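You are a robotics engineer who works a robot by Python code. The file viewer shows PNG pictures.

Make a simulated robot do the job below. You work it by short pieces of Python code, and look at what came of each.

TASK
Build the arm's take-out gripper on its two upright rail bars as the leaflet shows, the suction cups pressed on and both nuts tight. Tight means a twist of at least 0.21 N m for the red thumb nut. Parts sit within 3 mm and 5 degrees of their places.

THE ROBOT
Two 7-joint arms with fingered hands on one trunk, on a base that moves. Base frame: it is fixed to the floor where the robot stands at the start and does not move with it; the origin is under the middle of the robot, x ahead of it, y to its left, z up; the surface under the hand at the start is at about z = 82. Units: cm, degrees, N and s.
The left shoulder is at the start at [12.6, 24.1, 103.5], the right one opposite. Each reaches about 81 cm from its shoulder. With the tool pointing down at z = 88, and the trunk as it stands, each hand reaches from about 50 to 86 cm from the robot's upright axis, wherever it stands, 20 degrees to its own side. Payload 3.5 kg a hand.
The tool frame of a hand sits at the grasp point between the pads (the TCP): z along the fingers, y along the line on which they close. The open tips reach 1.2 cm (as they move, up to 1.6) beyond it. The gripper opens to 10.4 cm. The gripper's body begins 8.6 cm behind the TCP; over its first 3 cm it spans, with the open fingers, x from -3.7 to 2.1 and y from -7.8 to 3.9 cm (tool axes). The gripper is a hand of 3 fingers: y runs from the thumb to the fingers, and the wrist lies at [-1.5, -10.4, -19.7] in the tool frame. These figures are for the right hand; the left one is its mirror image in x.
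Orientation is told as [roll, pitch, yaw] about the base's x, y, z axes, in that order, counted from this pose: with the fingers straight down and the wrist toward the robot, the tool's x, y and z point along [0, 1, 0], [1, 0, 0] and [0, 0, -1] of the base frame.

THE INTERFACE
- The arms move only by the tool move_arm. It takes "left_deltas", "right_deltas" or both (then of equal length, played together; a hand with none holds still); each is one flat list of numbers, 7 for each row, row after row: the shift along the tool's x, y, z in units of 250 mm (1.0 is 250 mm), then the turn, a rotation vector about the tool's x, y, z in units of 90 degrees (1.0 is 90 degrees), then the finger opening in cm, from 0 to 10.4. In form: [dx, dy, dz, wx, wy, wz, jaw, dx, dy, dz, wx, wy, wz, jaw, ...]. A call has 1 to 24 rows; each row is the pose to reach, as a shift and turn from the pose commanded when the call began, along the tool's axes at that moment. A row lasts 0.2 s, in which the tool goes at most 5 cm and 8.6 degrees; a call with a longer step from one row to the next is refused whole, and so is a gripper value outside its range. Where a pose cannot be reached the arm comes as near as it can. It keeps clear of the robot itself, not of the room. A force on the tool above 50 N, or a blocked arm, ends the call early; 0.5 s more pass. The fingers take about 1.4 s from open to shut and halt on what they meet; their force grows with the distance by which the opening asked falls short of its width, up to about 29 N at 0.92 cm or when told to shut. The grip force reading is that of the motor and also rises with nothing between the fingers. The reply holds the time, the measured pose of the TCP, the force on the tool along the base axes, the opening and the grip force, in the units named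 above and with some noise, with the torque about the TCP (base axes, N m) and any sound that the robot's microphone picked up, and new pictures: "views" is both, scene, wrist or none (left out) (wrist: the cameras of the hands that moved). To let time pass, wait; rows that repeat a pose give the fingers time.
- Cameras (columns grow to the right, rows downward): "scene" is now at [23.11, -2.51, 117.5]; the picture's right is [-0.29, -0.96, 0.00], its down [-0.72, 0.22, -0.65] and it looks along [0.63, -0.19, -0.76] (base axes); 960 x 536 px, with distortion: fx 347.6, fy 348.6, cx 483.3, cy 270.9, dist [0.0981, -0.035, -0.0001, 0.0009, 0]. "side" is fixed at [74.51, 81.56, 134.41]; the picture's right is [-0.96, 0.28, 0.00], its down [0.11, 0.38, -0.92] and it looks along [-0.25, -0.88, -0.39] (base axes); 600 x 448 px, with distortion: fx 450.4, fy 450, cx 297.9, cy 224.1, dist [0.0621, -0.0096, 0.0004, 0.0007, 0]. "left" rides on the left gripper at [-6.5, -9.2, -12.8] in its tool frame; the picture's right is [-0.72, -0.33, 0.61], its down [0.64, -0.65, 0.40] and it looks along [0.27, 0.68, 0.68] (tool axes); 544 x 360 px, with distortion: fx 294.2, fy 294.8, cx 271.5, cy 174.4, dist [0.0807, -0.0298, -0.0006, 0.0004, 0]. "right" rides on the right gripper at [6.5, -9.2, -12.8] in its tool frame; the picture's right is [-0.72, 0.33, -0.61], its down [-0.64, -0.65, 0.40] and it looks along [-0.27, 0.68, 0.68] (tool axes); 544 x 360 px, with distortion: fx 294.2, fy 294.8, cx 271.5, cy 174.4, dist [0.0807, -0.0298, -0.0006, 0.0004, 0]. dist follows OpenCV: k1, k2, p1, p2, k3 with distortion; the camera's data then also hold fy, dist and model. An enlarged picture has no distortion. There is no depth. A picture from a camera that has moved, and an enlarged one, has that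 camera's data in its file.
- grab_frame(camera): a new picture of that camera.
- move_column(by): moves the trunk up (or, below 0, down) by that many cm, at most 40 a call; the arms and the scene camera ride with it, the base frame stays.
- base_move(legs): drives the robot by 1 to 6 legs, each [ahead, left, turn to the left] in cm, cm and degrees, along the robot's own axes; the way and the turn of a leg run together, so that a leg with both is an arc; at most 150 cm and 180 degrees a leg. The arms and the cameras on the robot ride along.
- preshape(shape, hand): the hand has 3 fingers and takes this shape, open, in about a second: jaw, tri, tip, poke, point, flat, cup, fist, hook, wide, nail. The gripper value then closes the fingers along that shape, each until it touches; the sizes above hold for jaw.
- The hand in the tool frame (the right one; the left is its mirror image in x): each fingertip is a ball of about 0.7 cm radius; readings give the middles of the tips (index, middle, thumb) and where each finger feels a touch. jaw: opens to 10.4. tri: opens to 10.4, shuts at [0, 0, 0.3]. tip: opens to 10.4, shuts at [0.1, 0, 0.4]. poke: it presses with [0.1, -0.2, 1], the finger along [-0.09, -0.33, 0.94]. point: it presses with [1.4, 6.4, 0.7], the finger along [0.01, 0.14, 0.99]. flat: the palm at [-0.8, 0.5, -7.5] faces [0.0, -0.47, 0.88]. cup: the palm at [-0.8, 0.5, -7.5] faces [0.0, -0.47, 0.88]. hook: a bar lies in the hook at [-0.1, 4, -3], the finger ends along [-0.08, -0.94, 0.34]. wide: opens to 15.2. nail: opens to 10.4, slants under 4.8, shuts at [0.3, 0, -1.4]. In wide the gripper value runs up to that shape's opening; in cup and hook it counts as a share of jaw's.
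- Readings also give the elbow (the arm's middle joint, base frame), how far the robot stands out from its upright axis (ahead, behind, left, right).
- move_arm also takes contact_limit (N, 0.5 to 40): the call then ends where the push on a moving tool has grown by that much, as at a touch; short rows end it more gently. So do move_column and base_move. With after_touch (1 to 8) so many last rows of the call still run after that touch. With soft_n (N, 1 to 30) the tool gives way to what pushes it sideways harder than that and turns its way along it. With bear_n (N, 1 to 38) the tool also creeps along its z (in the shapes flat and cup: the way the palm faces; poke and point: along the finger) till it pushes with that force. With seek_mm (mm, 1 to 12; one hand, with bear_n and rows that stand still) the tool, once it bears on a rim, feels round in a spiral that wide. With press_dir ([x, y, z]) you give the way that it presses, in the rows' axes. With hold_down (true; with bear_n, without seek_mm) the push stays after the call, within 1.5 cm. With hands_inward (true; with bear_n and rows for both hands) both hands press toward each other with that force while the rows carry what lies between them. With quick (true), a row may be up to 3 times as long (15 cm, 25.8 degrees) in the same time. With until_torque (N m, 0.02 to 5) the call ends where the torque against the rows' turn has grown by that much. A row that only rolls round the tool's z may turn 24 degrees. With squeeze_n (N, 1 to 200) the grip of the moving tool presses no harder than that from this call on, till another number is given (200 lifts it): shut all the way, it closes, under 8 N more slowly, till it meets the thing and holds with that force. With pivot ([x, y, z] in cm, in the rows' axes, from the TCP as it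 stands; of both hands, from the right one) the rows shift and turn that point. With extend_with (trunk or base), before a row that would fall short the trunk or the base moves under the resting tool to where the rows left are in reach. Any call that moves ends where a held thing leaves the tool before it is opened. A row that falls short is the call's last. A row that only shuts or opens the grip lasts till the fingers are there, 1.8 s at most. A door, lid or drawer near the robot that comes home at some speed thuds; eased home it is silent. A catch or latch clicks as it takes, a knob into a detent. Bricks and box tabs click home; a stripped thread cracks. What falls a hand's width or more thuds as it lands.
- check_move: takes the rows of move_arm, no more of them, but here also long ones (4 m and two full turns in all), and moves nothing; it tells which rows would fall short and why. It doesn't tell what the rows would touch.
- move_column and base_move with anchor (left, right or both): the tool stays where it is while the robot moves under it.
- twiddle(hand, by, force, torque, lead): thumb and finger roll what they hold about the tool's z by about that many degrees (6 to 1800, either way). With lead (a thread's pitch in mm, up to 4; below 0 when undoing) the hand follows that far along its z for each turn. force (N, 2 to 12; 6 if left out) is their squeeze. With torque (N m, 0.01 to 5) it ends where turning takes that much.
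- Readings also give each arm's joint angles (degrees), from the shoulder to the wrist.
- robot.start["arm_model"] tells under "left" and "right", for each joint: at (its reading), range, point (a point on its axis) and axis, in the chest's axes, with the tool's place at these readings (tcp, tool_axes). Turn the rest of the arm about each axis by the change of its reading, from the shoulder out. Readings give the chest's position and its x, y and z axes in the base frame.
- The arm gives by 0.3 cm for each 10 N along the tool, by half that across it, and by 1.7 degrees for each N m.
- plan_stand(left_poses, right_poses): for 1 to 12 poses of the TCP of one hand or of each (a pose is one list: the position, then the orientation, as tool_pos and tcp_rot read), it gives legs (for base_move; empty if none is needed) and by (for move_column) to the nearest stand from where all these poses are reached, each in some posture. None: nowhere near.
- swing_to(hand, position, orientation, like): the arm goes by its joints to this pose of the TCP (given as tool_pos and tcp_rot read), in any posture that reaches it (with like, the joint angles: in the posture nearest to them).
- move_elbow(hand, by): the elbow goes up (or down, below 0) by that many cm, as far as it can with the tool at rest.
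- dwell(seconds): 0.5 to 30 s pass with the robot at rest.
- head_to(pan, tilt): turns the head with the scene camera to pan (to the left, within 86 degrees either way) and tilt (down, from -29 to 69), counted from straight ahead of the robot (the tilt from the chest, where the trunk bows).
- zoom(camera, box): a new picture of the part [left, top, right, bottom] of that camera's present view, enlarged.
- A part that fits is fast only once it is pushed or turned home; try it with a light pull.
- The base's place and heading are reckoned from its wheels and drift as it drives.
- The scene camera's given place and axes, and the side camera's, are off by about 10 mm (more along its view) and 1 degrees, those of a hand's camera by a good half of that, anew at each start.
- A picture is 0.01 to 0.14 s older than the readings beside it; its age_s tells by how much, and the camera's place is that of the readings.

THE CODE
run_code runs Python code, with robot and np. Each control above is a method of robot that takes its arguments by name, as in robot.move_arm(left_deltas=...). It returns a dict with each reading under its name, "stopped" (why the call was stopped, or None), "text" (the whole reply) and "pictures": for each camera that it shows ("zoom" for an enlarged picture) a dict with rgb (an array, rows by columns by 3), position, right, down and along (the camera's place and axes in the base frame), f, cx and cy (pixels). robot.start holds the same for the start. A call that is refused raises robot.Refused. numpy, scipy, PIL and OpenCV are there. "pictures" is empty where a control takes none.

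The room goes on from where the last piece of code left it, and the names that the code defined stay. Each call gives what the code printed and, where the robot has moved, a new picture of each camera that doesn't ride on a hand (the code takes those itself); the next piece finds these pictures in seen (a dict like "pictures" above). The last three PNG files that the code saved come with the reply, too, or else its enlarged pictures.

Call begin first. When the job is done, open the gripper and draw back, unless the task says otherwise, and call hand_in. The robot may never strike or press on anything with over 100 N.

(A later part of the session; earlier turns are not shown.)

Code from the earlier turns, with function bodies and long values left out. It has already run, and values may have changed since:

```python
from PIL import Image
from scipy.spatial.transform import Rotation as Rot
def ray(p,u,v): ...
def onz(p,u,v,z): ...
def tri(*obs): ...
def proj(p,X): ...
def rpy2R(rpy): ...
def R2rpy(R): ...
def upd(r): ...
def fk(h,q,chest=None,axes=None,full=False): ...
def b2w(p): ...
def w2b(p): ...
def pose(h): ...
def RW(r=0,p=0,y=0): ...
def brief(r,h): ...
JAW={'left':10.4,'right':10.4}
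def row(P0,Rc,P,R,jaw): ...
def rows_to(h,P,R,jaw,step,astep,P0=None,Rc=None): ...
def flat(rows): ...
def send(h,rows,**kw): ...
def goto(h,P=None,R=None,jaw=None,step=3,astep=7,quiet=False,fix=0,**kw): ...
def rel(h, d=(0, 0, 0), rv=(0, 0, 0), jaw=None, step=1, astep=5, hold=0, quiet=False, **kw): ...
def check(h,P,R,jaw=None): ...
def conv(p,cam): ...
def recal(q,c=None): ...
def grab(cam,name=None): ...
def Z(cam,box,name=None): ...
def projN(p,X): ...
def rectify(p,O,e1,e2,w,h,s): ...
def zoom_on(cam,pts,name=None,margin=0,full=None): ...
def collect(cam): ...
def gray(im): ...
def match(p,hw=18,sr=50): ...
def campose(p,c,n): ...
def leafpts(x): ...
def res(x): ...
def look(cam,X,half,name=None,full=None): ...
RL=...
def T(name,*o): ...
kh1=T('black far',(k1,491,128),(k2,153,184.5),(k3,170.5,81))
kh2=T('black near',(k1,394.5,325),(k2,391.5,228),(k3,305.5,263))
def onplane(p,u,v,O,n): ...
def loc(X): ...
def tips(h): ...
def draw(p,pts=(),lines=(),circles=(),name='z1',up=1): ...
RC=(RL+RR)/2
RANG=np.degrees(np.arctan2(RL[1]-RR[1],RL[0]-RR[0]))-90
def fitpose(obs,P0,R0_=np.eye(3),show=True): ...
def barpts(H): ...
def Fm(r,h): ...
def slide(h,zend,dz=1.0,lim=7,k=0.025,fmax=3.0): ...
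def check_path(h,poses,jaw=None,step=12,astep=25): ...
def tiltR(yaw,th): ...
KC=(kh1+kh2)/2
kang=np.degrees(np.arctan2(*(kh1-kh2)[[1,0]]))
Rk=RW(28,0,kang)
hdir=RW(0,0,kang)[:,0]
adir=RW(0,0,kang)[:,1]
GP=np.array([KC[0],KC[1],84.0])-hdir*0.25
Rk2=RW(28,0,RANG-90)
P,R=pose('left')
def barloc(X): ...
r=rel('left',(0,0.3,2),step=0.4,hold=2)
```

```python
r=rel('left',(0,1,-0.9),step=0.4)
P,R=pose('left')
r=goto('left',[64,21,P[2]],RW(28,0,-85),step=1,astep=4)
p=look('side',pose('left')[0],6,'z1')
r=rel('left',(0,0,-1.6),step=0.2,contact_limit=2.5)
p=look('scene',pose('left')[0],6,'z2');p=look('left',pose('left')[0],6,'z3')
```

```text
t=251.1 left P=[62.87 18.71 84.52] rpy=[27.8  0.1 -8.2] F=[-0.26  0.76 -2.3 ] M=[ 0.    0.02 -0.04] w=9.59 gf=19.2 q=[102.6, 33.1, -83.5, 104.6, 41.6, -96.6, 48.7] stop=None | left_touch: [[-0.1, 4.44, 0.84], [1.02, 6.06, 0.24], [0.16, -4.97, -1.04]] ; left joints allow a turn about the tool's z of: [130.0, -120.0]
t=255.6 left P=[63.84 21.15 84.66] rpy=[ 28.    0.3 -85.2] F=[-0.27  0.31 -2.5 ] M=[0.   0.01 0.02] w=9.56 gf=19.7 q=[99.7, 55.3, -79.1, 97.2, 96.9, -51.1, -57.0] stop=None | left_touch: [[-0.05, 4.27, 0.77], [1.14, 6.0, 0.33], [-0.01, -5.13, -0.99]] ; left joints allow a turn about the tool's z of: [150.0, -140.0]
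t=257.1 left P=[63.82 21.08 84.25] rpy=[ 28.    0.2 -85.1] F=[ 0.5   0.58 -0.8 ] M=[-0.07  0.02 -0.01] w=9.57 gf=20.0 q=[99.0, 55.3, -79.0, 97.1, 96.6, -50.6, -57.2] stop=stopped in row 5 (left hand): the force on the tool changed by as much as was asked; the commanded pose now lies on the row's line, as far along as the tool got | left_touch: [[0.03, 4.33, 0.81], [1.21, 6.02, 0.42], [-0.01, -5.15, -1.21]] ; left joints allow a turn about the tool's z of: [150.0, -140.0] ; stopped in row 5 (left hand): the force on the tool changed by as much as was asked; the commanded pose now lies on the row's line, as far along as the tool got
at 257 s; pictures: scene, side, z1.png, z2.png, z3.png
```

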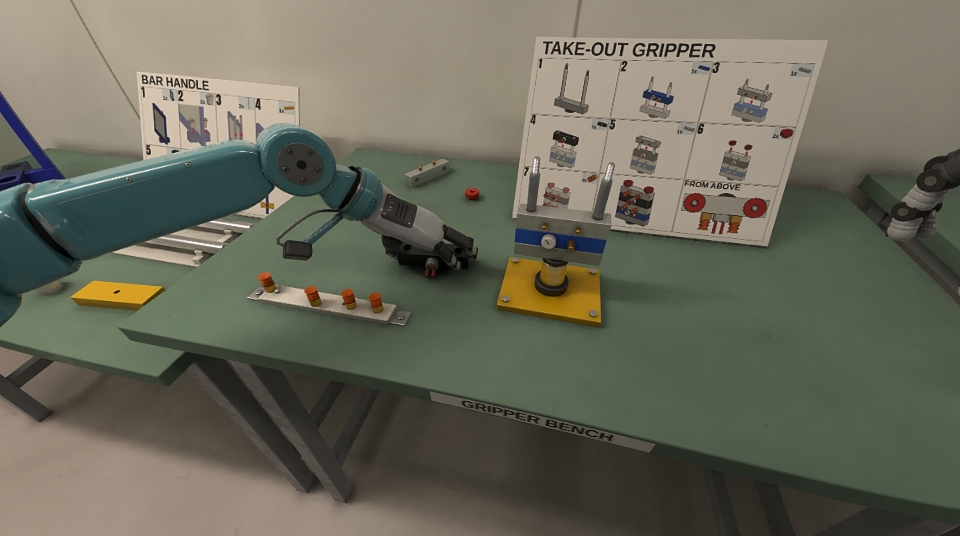

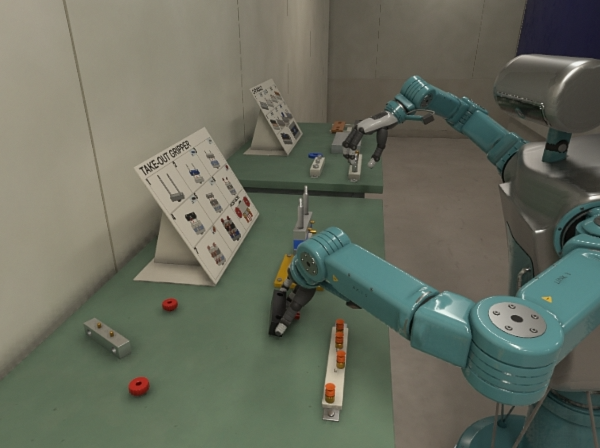

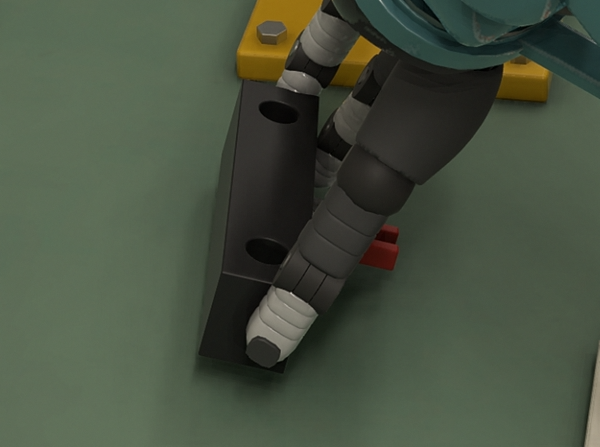

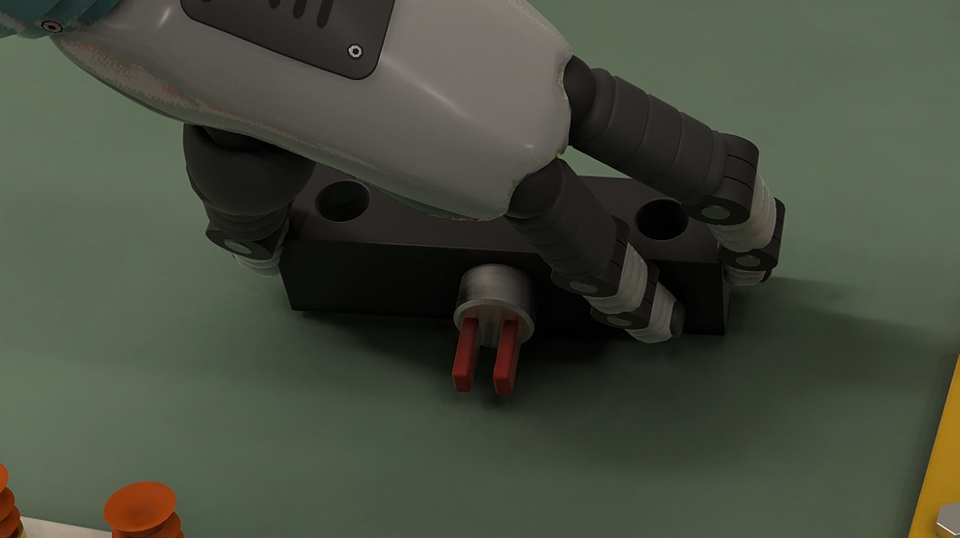

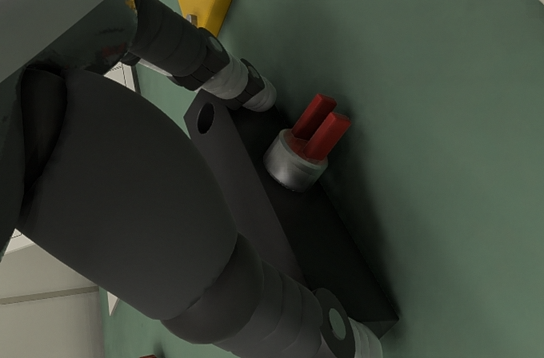

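```python
r=rel('left',(0,0,-0.25),step=0.15,contact_limit=3)
r=rel('left',jaw=13.2,hold=3)
r=rel('left',(-1,0.5,6),step=1,contact_limit=6)
r=goto('left',[63,22,93],RW(0,0,-30),step=2)
r=upd(robot.preshape(shape='jaw',hand='left'));JAW['left']=10.4
r=goto('left',[64,21,93],RW(0,0,0),jaw=4,step=2)
X=[64.5,21,83.5]
k1=look('scene',X,5,'z1');k2=look('side',X,5,'z2');k3=look('left',X,6,'z3')
```

```text
t=258.3 left P=[63.88 21.03 84.06] rpy=[ 28.1  -0.3 -85. ] F=[-0.31  0.63  0.  ] M=[-0.16  0.01  0.04] w=9.57 gf=20.6 q=[98.6, 55.5, -78.8, 97.1, 96.7, -50.1, -57.4] stop=stopped in row 2 (left hand): the force on the tool changed by as much as was asked; the commanded pose now lies on the row's line, as far along as the tool got | left_touch: [[-0.03, 4.32, 0.84], [1.21, 5.93, 0.41], [-0.03, -5.15, -1.14]] ; left joints allow a turn about the tool's z of: [150.0, -140.0] ; stopped in row 2 (left hand): the force on the tool changed by as much as was asked; the commanded pose now lies on the row's line, as far along as the tool got
t=260.4 left P=[63.89 21.03 84.06] rpy=[ 28.1   0.1 -85.2] F=[-0.67  0.68 -0.7 ] M=[ 0.   -0.01 -0.01] w=13.15 gf=0.1 q=[98.7, 55.4, -78.9, 97.1, 96.5, -50.3, -57.2] stop=None | left_mean force: [0.02, 0.18, 0.09] ; right_mean force: [-0.05, -0.05, 0.05] ; left joints allow a turn about the tool's z of: [150.0, -140.0]
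t=263.3 left P=[62.82 21.5  89.95] rpy=[ 28.1   0.1 -85.2] F=[-0.94 -0.13  0.  ] M=[ 0.02 -0.01  0.  ] w=13.15 gf=0.1 q=[104.0, 56.6, -75.1, 99.0, 99.1, -57.7, -54.4] stop=None | left joints allow a turn about the tool's z of: [150.0, -180.0]
t=265.5 left P=[63.09 21.93 93.  ] rpy=[ -0.    0.3 -29.8] F=[ 0.31 -0.18  1.  ] M=[-0.01  0.03  0.  ] w=13.15 gf=0.1 q=[113.1, 51.1, -79.1, 95.2, 85.2, -69.3, 15.8] stop=None | left joints allow a turn about the tool's z of: [90.0, -150.0]
t=267.9 left P=[63.97 20.99 93.07] rpy=[-0.3 -0.4  0. ] F=[-0.08  0.85  0.1 ] M=[-0.03 -0.01  0.  ] w=4.0 gf=0.0 q=[118.0, 46.1, -84.7, 100.2, 68.9, -79.0, 55.4] stop=None | left joints allow a turn about the tool's z of: [110.0, -120.0]
at 268 s; pictures: scene, side, z1.png, z2.png, z3.png
```

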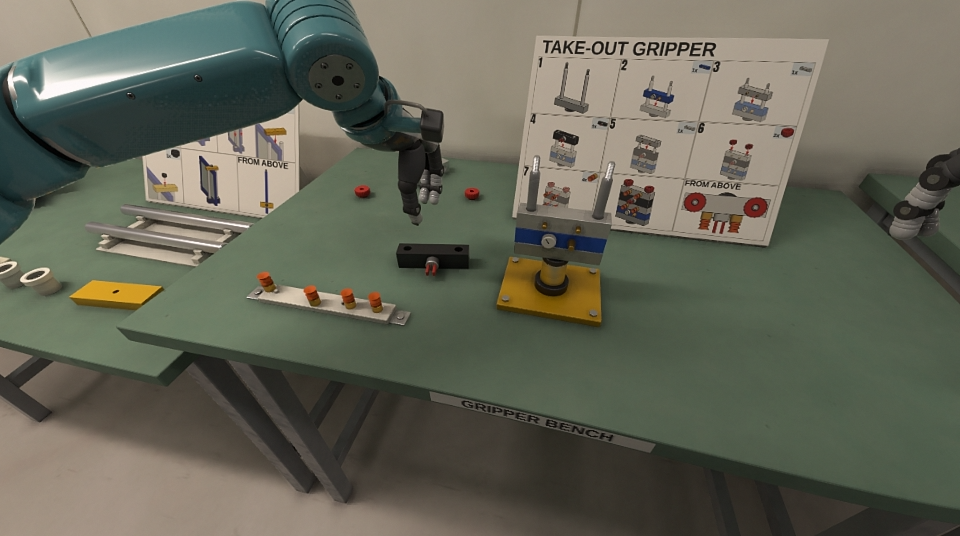

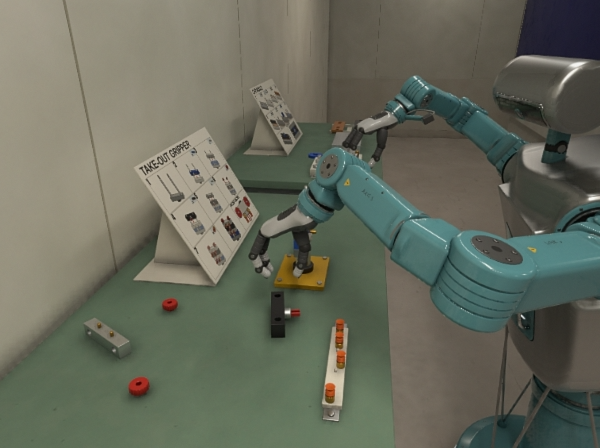

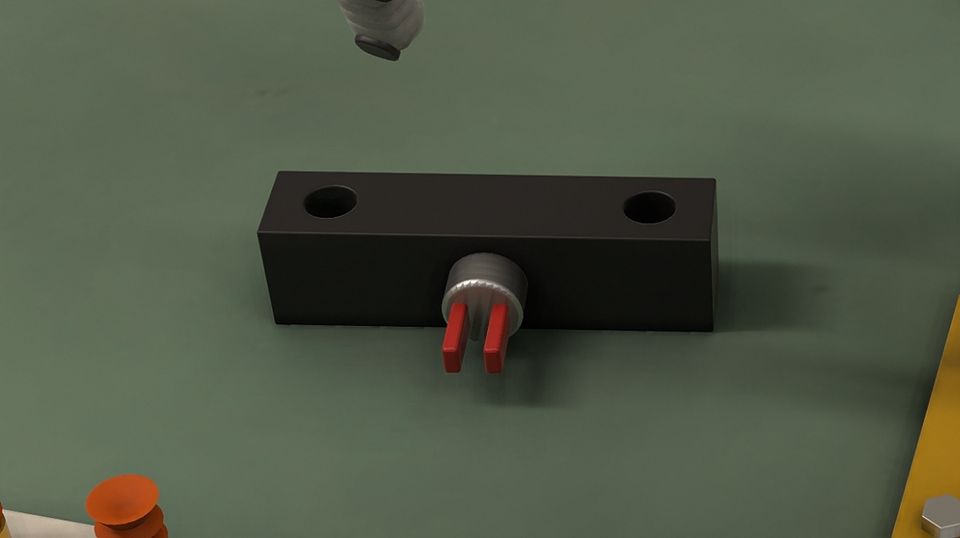

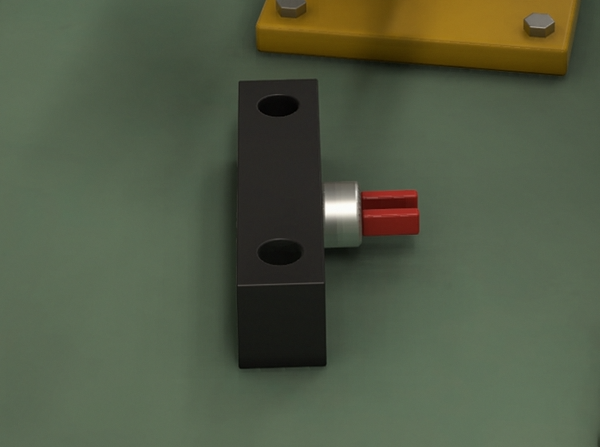

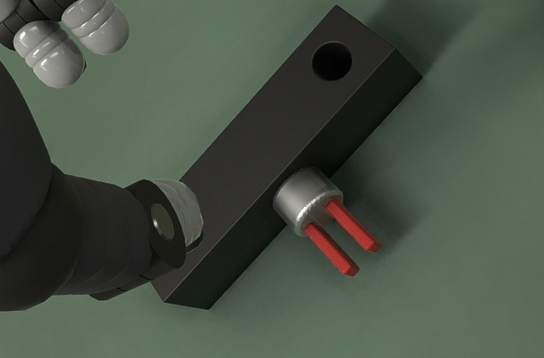

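```python
h1=T('L',(k1,330.5,201.5),(k2,280.5,252));h2=T('R',(k1,650,207),(k2,278.5,105),(k3,332,60.5))
KC=(h1+h2)/2;kang=np.degrees(np.arctan2(*(h1-h2)[[1,0]]))-90;print(KC,kang)
Rk=RW(0,0,kang);GP=np.array([KC[0],KC[1],84.85])-Rk[:,0]*1.7
goto('left',GP+[0,0,2.5],Rk,jaw=3.8,step=1.5)
P,R=pose('left')
r=rel('left',GP-P,step=0.4,contact_limit=3)
assert not r['stopped']
print((tips('left')-KC)@Rk)
r=rel('left',jaw=0,hold=3,squeeze_n=26)
print((tips('left')-KC)@Rk)
p=look('left',pose('left')[0],5,'z1')
r=rel('left',(0,0,2),step=0.5,hold=3)
p=look('left',pose('left')[0],5,'z2');p=look('scene',pose('left')[0],5,'z3')
```

```text
L [64.29 24.65 85.05] [0.02 0.02]
R [66.07 16.87 85.08] [0.04 0.   0.03]
[65.18 20.76 85.06] 12.849493263986517
t=269.4 left P=[65.54 19.12 87.21] rpy=[ 0.5  0.3 12.8] F=[-0.13  0.49 -0.4 ] M=[-0.01 -0.03  0.01] w=3.86 gf=0.0 q=[113.2, 38.8, -89.8, 97.1, 59.7, -81.8, 72.6] stop=None | left joints allow a turn about the tool's z of: [120.0, -100.0]
t=271.0 left P=[65.46 19.16 85.03] rpy=[ 0.5  0.3 12.7] F=[-0.36  0.27 -0.3 ] M=[ 0.   -0.01  0.  ] w=3.86 gf=0.1 q=[110.8, 39.1, -90.5, 97.7, 57.4, -80.1, 73.8] stop=None | left joints allow a turn about the tool's z of: [120.0, -100.0]
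[[-2.25  2.57  0.5 ]
 [-0.53  2.58  0.48]
 [-1.57 -2.8   0.34]]
t=272.8 left P=[65.45 19.18 85.03] rpy=[ 0.5  0.3 12.7] F=[ 0.18  0.54 -0.3 ] M=[ 0.03 -0.02  0.02] w=1.94 gf=25.8 q=[110.8, 39.1, -90.5, 97.7, 57.3, -80.2, 73.9] stop=None | left_mean force: [0.02, -0.08, 0.16] ; left_touch: [[-0.67, 1.26, 0.41], [1.03, 1.22, 0.37], [-0.08, -1.32, 0.32]] ; right_mean force: [0.08, 0.06, 0.23] ; left joints allow a turn about the tool's z of: [120.0, -100.0]
[[-2.22  1.64  0.41]
 [-0.61  1.74  0.42]
 [-1.63 -1.77  0.35]]
t=274.3 left P=[65.59 19.02 86.99] rpy=[ 0.4  0.3 12.7] F=[ 0.14  0.18 -1.7 ] M=[-0.   -0.04  0.  ] w=1.96 gf=26.3 q=[112.5, 38.8, -89.1, 97.0, 59.2, -81.9, 72.3] stop=None | left_mean force: [0.05, 0.36, -2.06] ; left_touch: [[-0.58, 1.25, 0.35], [0.98, 1.33, 0.4], [-0.04, -1.27, 0.35]] ; right_mean force: [-0.07, 0.19, 0.1] ; left joints allow a turn about the tool's z of: [120.0, -100.0]
at 274 s; pictures: scene, side, z1.png, z2.png, z3.png
```

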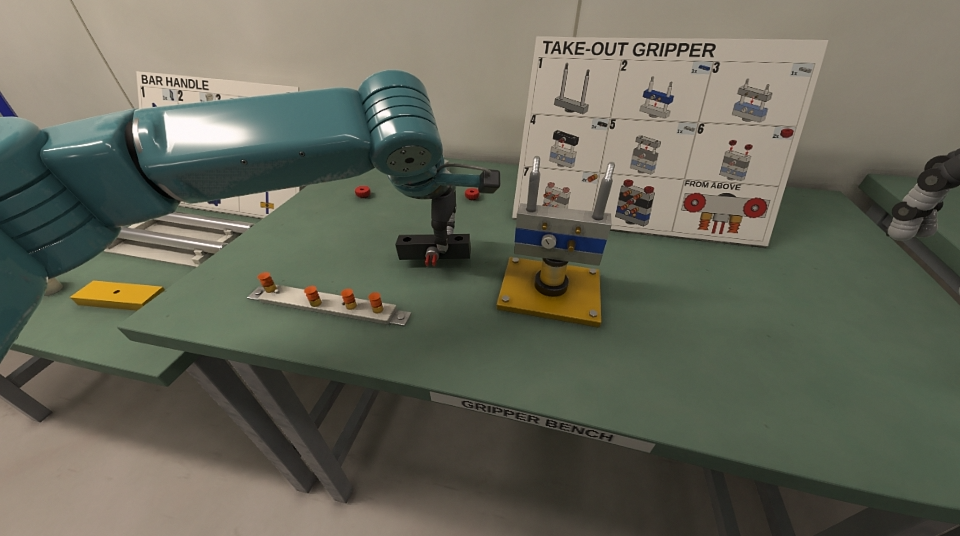

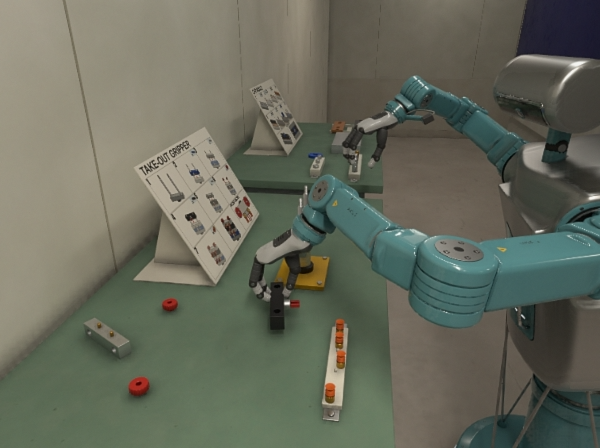

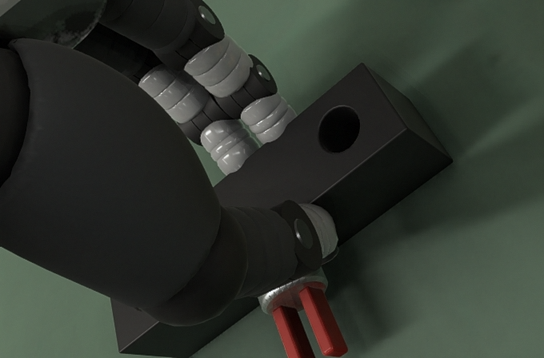

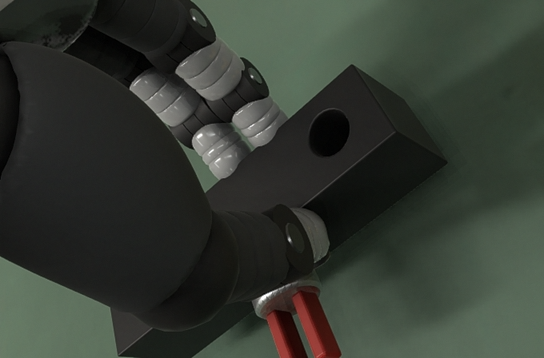

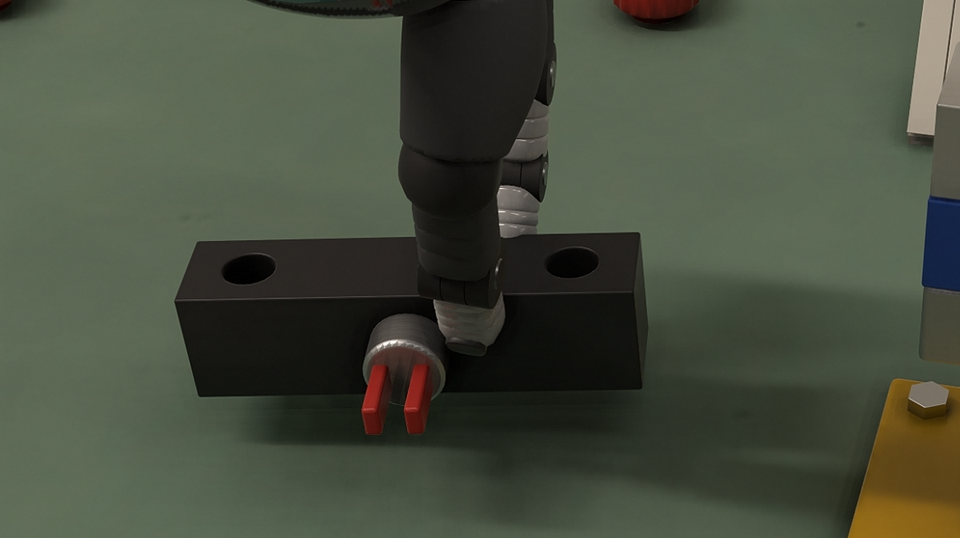

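```python
pa=look('left',pose('left')[0],5)
r=upd(robot.dwell(seconds=3))
pb=look('left',pose('left')[0],5)
Image.fromarray(np.hstack([pa['rgb'],pb['rgb'],(np.abs(pa['rgb'].astype(int)-pb['rgb'])*3).clip(0,255).astype(np.uint8)])).save('z1.png')
print(r['left_grip_width'])
```

```text
1.95
at 277 s; pictures: scene, side, z1.png
```

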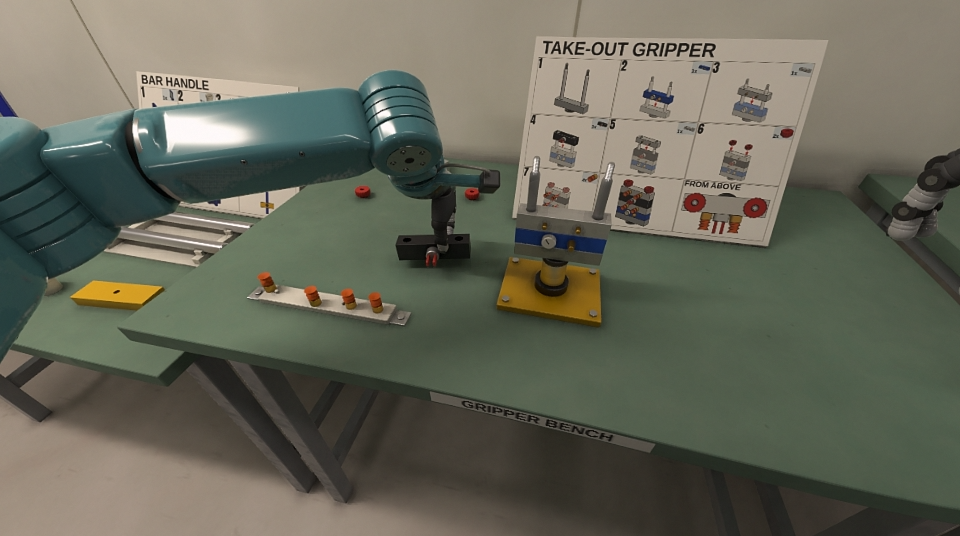

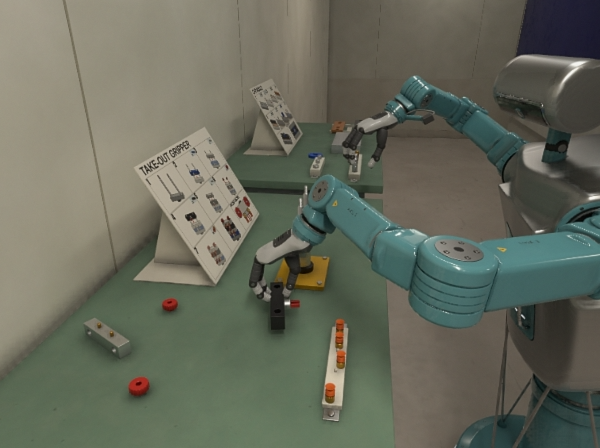

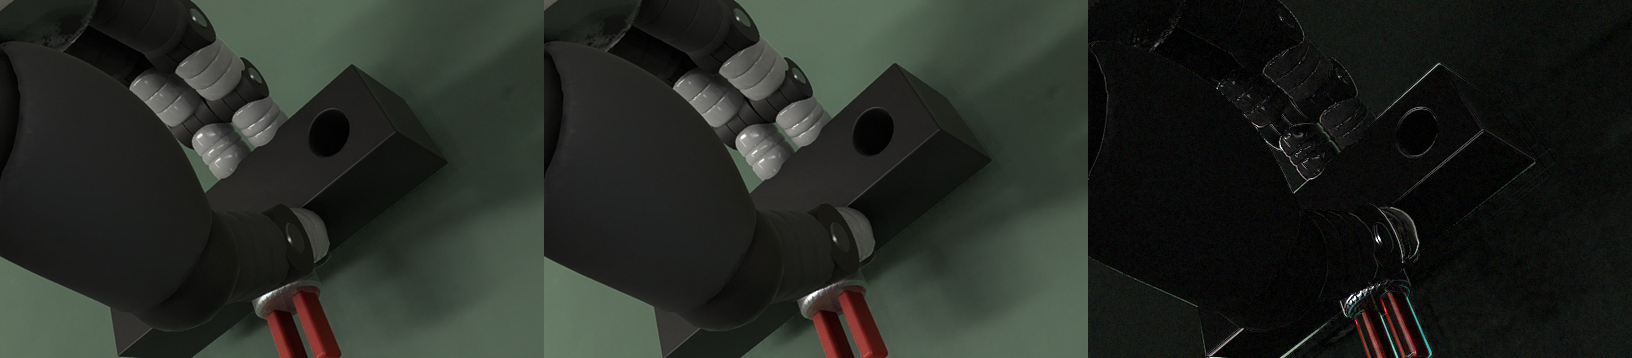

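```python
r=goto('left',[64,20,106.8],RW(2,0,RANG),step=1.8,astep=5)
assert r['left_grip_width']>1.6
r=goto('left',[RC[0],RC[1]-1.65,106.6],RW(2,0,RANG),step=1.5,astep=5)
upd(robot.head_to(pan=0,tilt=25))
X=RC+[0,0,1.8]
v1=look('scene',X,4.5,'z1');v2=look('side',X,4.5,'z2');v3=look('right',X,5.5,'z3')
```

```text
t=280.1 left P=[ 63.95  20.11 106.88] rpy=[ 1.8 -0.1  1.3] F=[-0.09  0.18 -1.4 ] M=[-0.01 -0.04  0.  ] w=1.96 gf=26.1 q=[131.7, 36.0, -79.6, 83.6, 77.7, -92.9, 46.2] stop=None | left_touch: [[-0.64, 1.33, 0.39], [0.93, 1.33, 0.42], [-0.07, -1.29, 0.24]] ; left joints allow a turn about the tool's z of: [90.0, -90.0]
t=283.4 left P=[ 63.26   0.25 106.7 ] rpy=[1.8 0.  1.1] F=[-0.4  -0.09 -1.2 ] M=[-0.06 -0.01  0.  ] w=1.93 gf=26.2 q=[133.5, 5.4, -81.3, 66.9, 75.6, -94.3, 60.0] stop=None | left_touch: [[-0.59, 1.34, 0.41], [1.05, 1.33, 0.52], [-0.11, -1.34, 0.29]] ; left joints allow a turn about the tool's z of: [80.0, -50.0]
at 285 s; pictures: scene, side, z1.png, z2.png, z3.png
```

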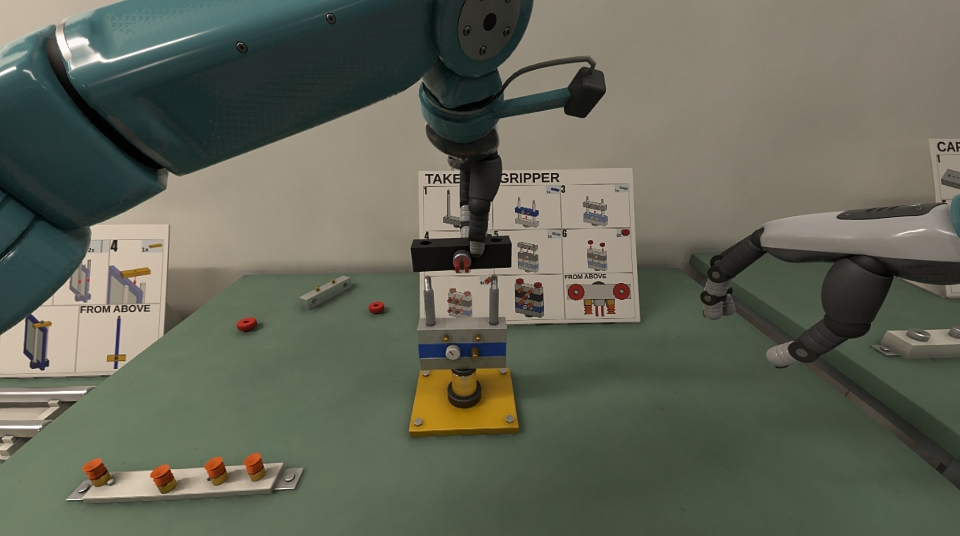

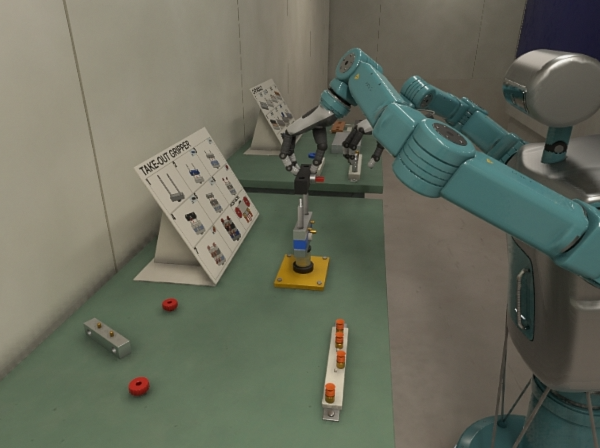

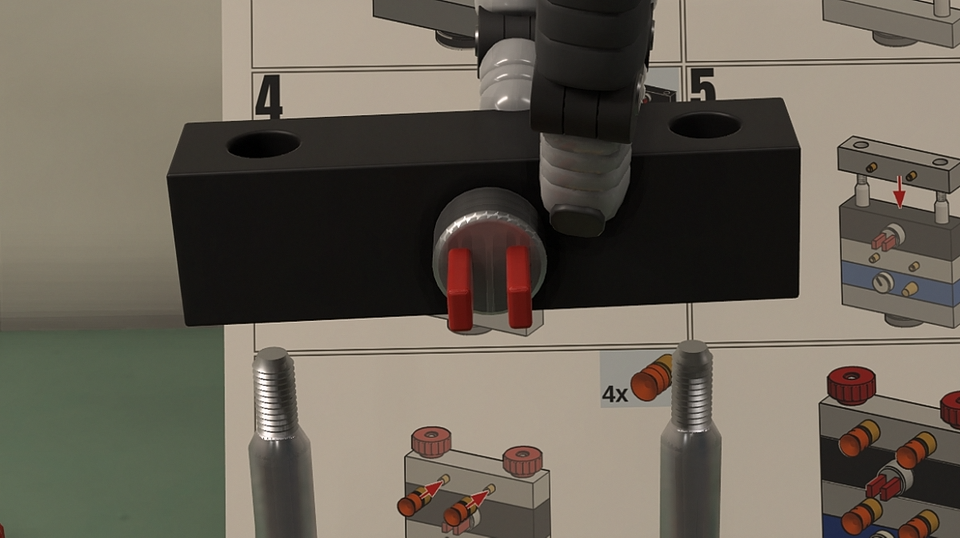

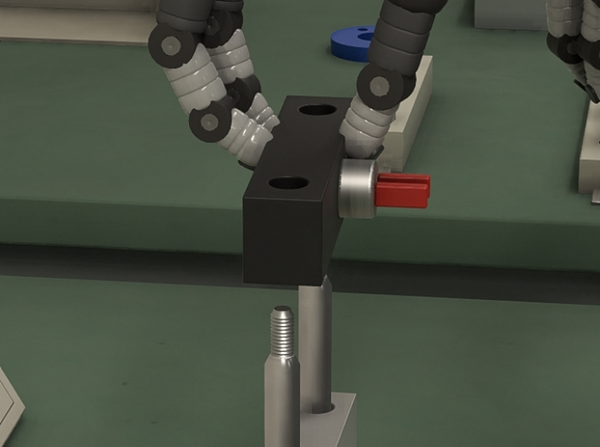

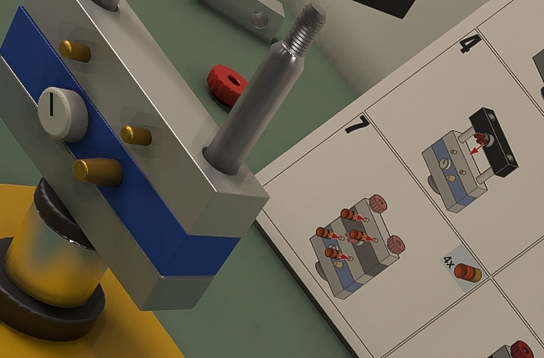

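```python
def align(h,obs,H,rl,dz):
    Pb,Rb_=fitpose(obs,RC+[0,0,2]);P,R=pose(h)
    Q=Rot.from_euler('z',RANG,degrees=True).as_matrix()@Rb_.T;rv=Rot.from_matrix(Q).as_rotvec(degrees=True)
    Pn=P+Q@(Pb-P);off=Pn-(RC+rl-RL);print('off',off,'rv',rv,'gap',off[2]-H/2)
    assert np.abs(off[:2]).max()<0.6 and np.abs(rv).max()<4
    return rel(h,(-off[0],-off[1],dz),rv=rv,step=0.5,hold=2)
m=barpts(2.96)
obs=[(v1,m['hL'],(264,144)),(v1,m['hR'],(705,124.5)),(v1,m['TFL'],(167,177)),(v1,m['TFR'],(801,149)),(v1,m['TBL'],(186,123)),(v1,m['TBR'],(782,97)),(v1,m['BFL'],(185,326)),(v1,m['BFR'],(799,297)),
(v2,m['hL'],(289,183)),(v2,m['hR'],(317.5,110)),(v2,m['TBL'],(243,197)),(v2,m['TFL'],(322,201)),(v2,m['BBL'],(244,282)),(v2,m['BFL'],(321,286)),(v2,m['TBR'],(286,96))]
rl=T('railL',(v1,272.5,353),(v2,281.5,309))
r=align('left',obs,2.96,rl,-0.9)
r=rel('left',(0,0,-2.3),step=0.4,contact_limit=4,hold=2)
X=RC+[0,0,-0.5]
v1=look('scene',X,4.5,'z1');v2=look('side',X,4.5,'z2')
```

```text
railL [ 63.31   5.97 102.16] [0.01 0.01]
pos [ 63.29   1.77 105.1 ] rpy [-1.37 -0.4   2.49] res [0.01 0.01 0.04 0.03 0.03 0.01 0.04 0.03 0.01 0.01 0.   0.04 0.04 0.03
 0.02]
off [-0.07 -0.17  2.96] rv [ 1.35  0.45 -1.38] gap 1.4848054652321463
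t=285.5 left P=[ 63.27   0.43 105.83] rpy=[ 3.3  0.6 -0.4] F=[ 0.31 -0.4  -2.3 ] M=[-0.04  0.   -0.02] w=1.93 gf=25.6 q=[132.7, 5.8, -81.6, 67.6, 75.4, -94.1, 58.4] stop=None | left_mean force: [-0.18, -0.26, -1.5] ; left_touch: [[-0.58, 1.24, 0.42], [1.04, 1.35, 0.34], [-0.13, -1.25, 0.33]] ; right_mean force: [0.1, 0.33, 0.15] ; left joints allow a turn about the tool's z of: [80.0, -50.0]
t=287.3 left P=[ 63.28   0.53 103.29] rpy=[ 3.2  0.5 -0.4] F=[ 0.08 -2.19 -0.5 ] M=[-0.06 -0.02  0.03] w=1.92 gf=26.3 q=[130.4, 7.6, -83.4, 72.2, 74.4, -92.2, 61.5] stop=None | left_mean force: [-1.07, -1.35, -0.9] ; left_touch: [[-0.59, 1.38, 0.37], [1.05, 1.39, 0.35], [-0.03, -1.23, 0.29]] ; right_mean force: [0.11, -0.39, 0.07] ; left joints allow a turn about the tool's z of: [90.0, -60.0]
at 287 s; pictures: scene, side, z1.png, z2.png
```

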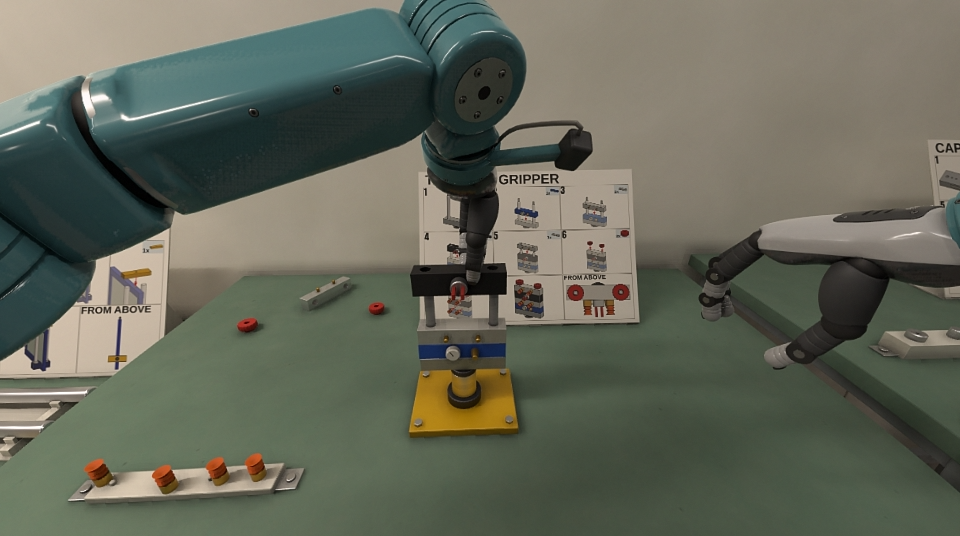

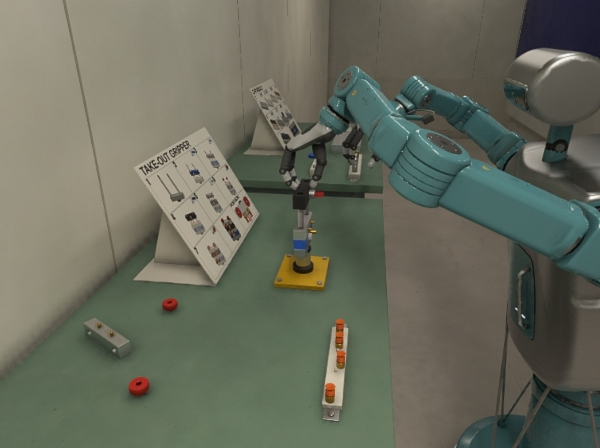

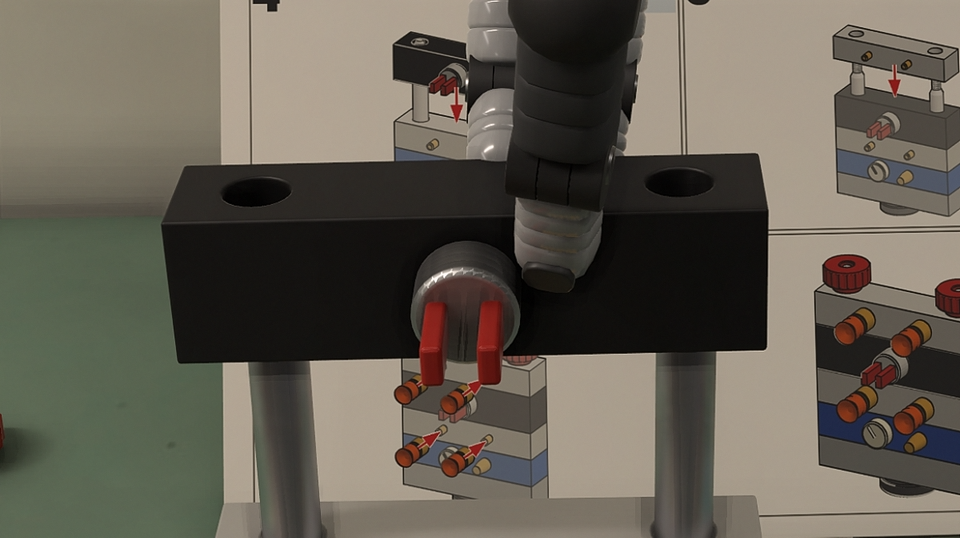

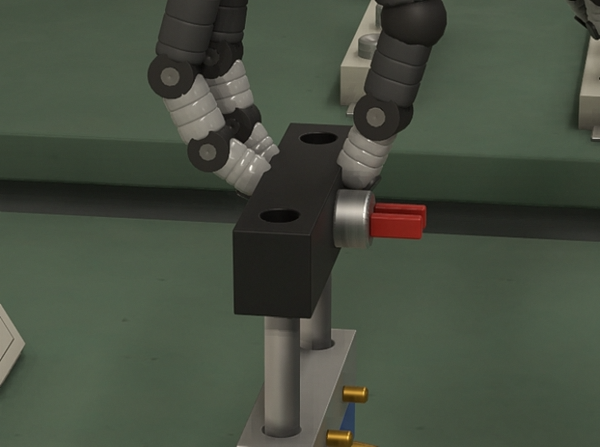

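```python
r=rel('left',(0,-0.05,0),quiet=True)
r=slide('left',98.1,fmax=1.5)
P,R=pose('left');print(P)
v1=look('scene',RC+[0,0,-5],6,'z1')
if P[2]<98.8:
    r=rel('left',jaw=4.2,hold=3)
    r=rel('left',(0,0,9),step=1.2,contact_limit=8)
X=RC+[0,0,-6]
v1=look('scene',X,7,'z2');v2=look('side',X,8,'z3')
```

```text
[ 63.31   0.45 103.36] [-0.77 -0.67 -1.61] [-0.03  0.01  0.03] 1.92 
[ 63.3    0.64 102.25] [ 0.45 -2.4  -1.18] [-0.05 -0.01  0.08] 1.92 
[ 63.33   0.48 101.38] [-1.03 -1.98 -1.63] [0.   0.   0.03] 1.92 
[ 63.28   0.49 100.14] [-1.05 -1.18 -1.83] [-0.02 -0.04  0.02] 1.93 
[63.32  0.36 99.19] [ 0.45  0.62 -2.11] [ 0.01 -0.03  0.04] 1.89 
[63.25  0.4  98.48] [-0.02  0.13  1.05] [ 0.01 -0.03 -0.02] 1.9 
[63.25  0.38 98.43] [0.34 0.03 6.62] [ 0.01 -0.   -0.01] 1.92 
[63.25  0.38 98.43]
t=299.9 left P=[63.26  0.39 98.49] rpy=[ 3.3  0.4 -0.4] F=[ 1.65  0.03 -0.4 ] M=[-0.02 -0.02  0.02] w=4.15 gf=0.0 q=[125.4, 9.3, -85.1, 78.2, 70.5, -90.0, 66.1] stop=None | left_mean force: [0.09, 0.08, -0.34] ; right_mean force: [-0.04, -0.06, 0.09] ; left joints allow a turn about the tool's z of: [100.0, -60.0]
t=303.9 left P=[ 63.46   0.33 106.94] rpy=[ 3.3  0.5 -0.5] F=[-0.53  0.41  0.3 ] M=[0.01 0.05 0.  ] w=4.15 gf=0.0 q=[132.6, 4.5, -79.7, 64.7, 74.2, -95.3, 56.3] stop=None | left joints allow a turn about the tool's z of: [80.0, -50.0]
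at 304 s; pictures: scene, side, z1.png, z2.png, z3.png
```

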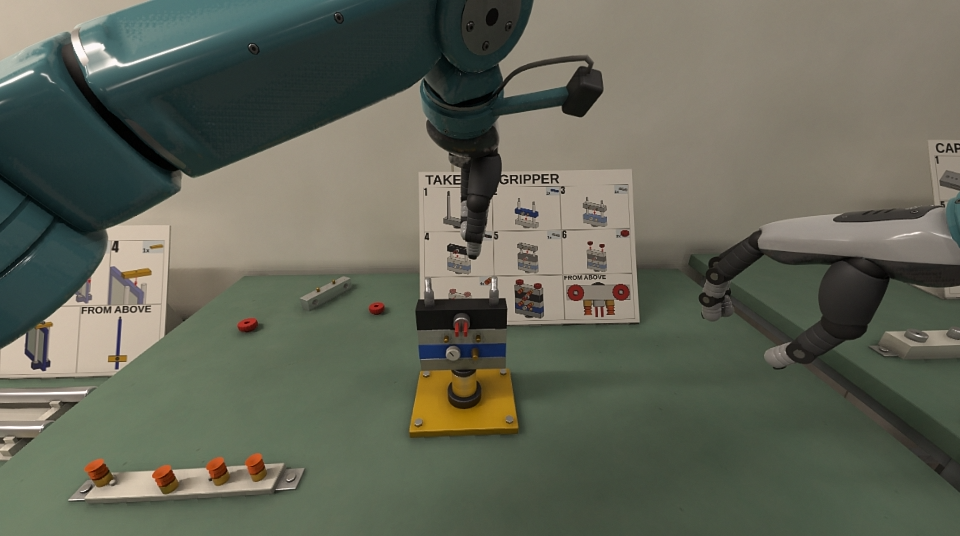

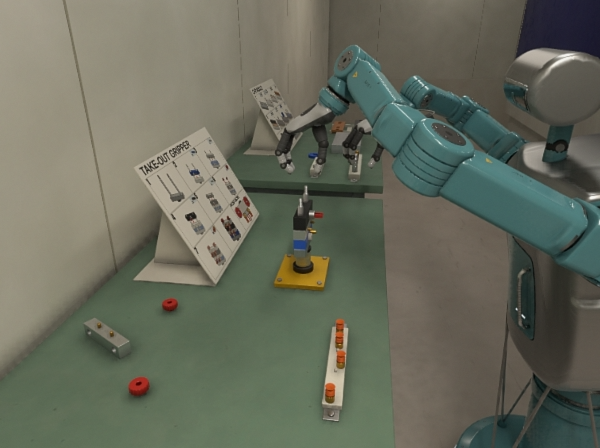

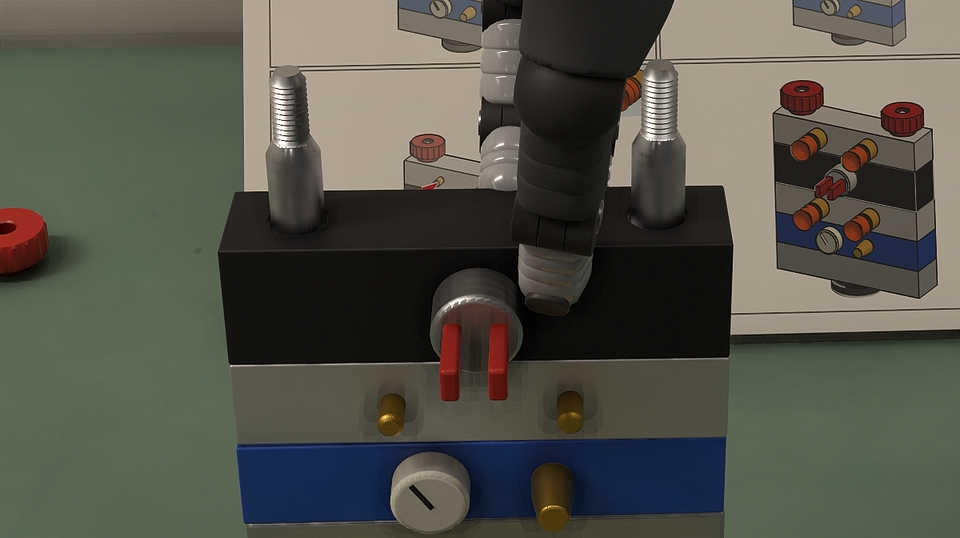

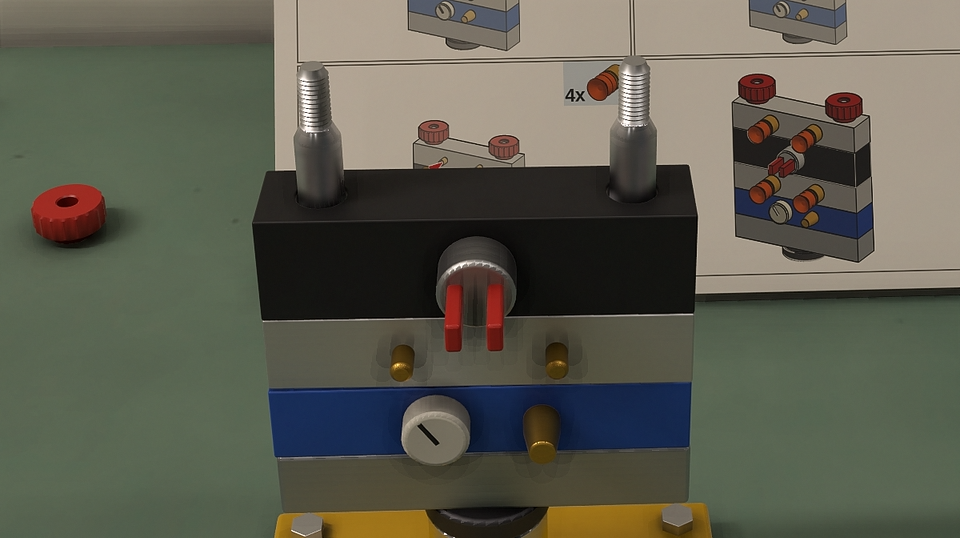

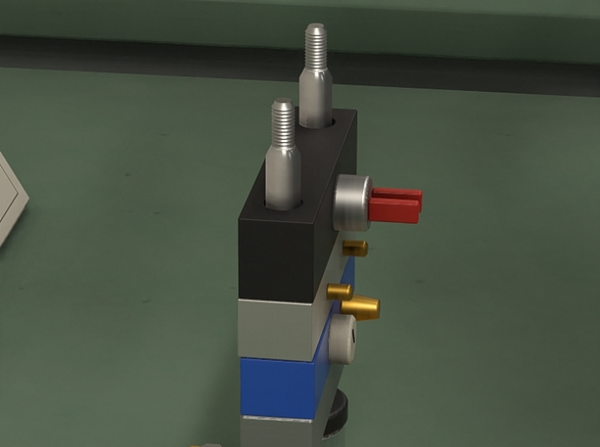

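```python
goto('left',[60,22,108],RW(0,-10,0),step=2.5)
goto('left',[52,36,106],RW(0,-20,0),step=2.5)
upd(robot.head_to(pan=20,tilt=25))
X=[92,32,83]
b1=look('scene',X,8,'z1');b2=look('side',[96,33,84],6,'z2');b3=look('side',[86,32,83],9,'z3')
```

```text
t=306.2 left P=[ 59.93  21.99 108.  ] rpy=[ 0.3 -9.9  0.1] F=[ 0.72  0.58 -0.2 ] M=[0.02 0.02 0.  ] w=4.15 gf=0.1 q=[130.9, 48.1, -75.2, 103.9, 74.0, -90.8, 53.5] stop=None | left joints allow a turn about the tool's z of: [120.0, -120.0]
t=308.1 left P=[ 51.98  35.97 106.06] rpy=[ -0.4 -20.2   0.2] F=[ 0.    0.22 -0.4 ] M=[ 0.02 -0.02  0.02] w=4.15 gf=0.0 q=[125.3, 84.3, -68.3, 124.8, 76.9, -77.7, 41.4] stop=None | left joints allow a turn about the tool's z of: [190.0, -140.0]
at 309 s; pictures: scene, side, z1.png, z2.png, z3.png
```

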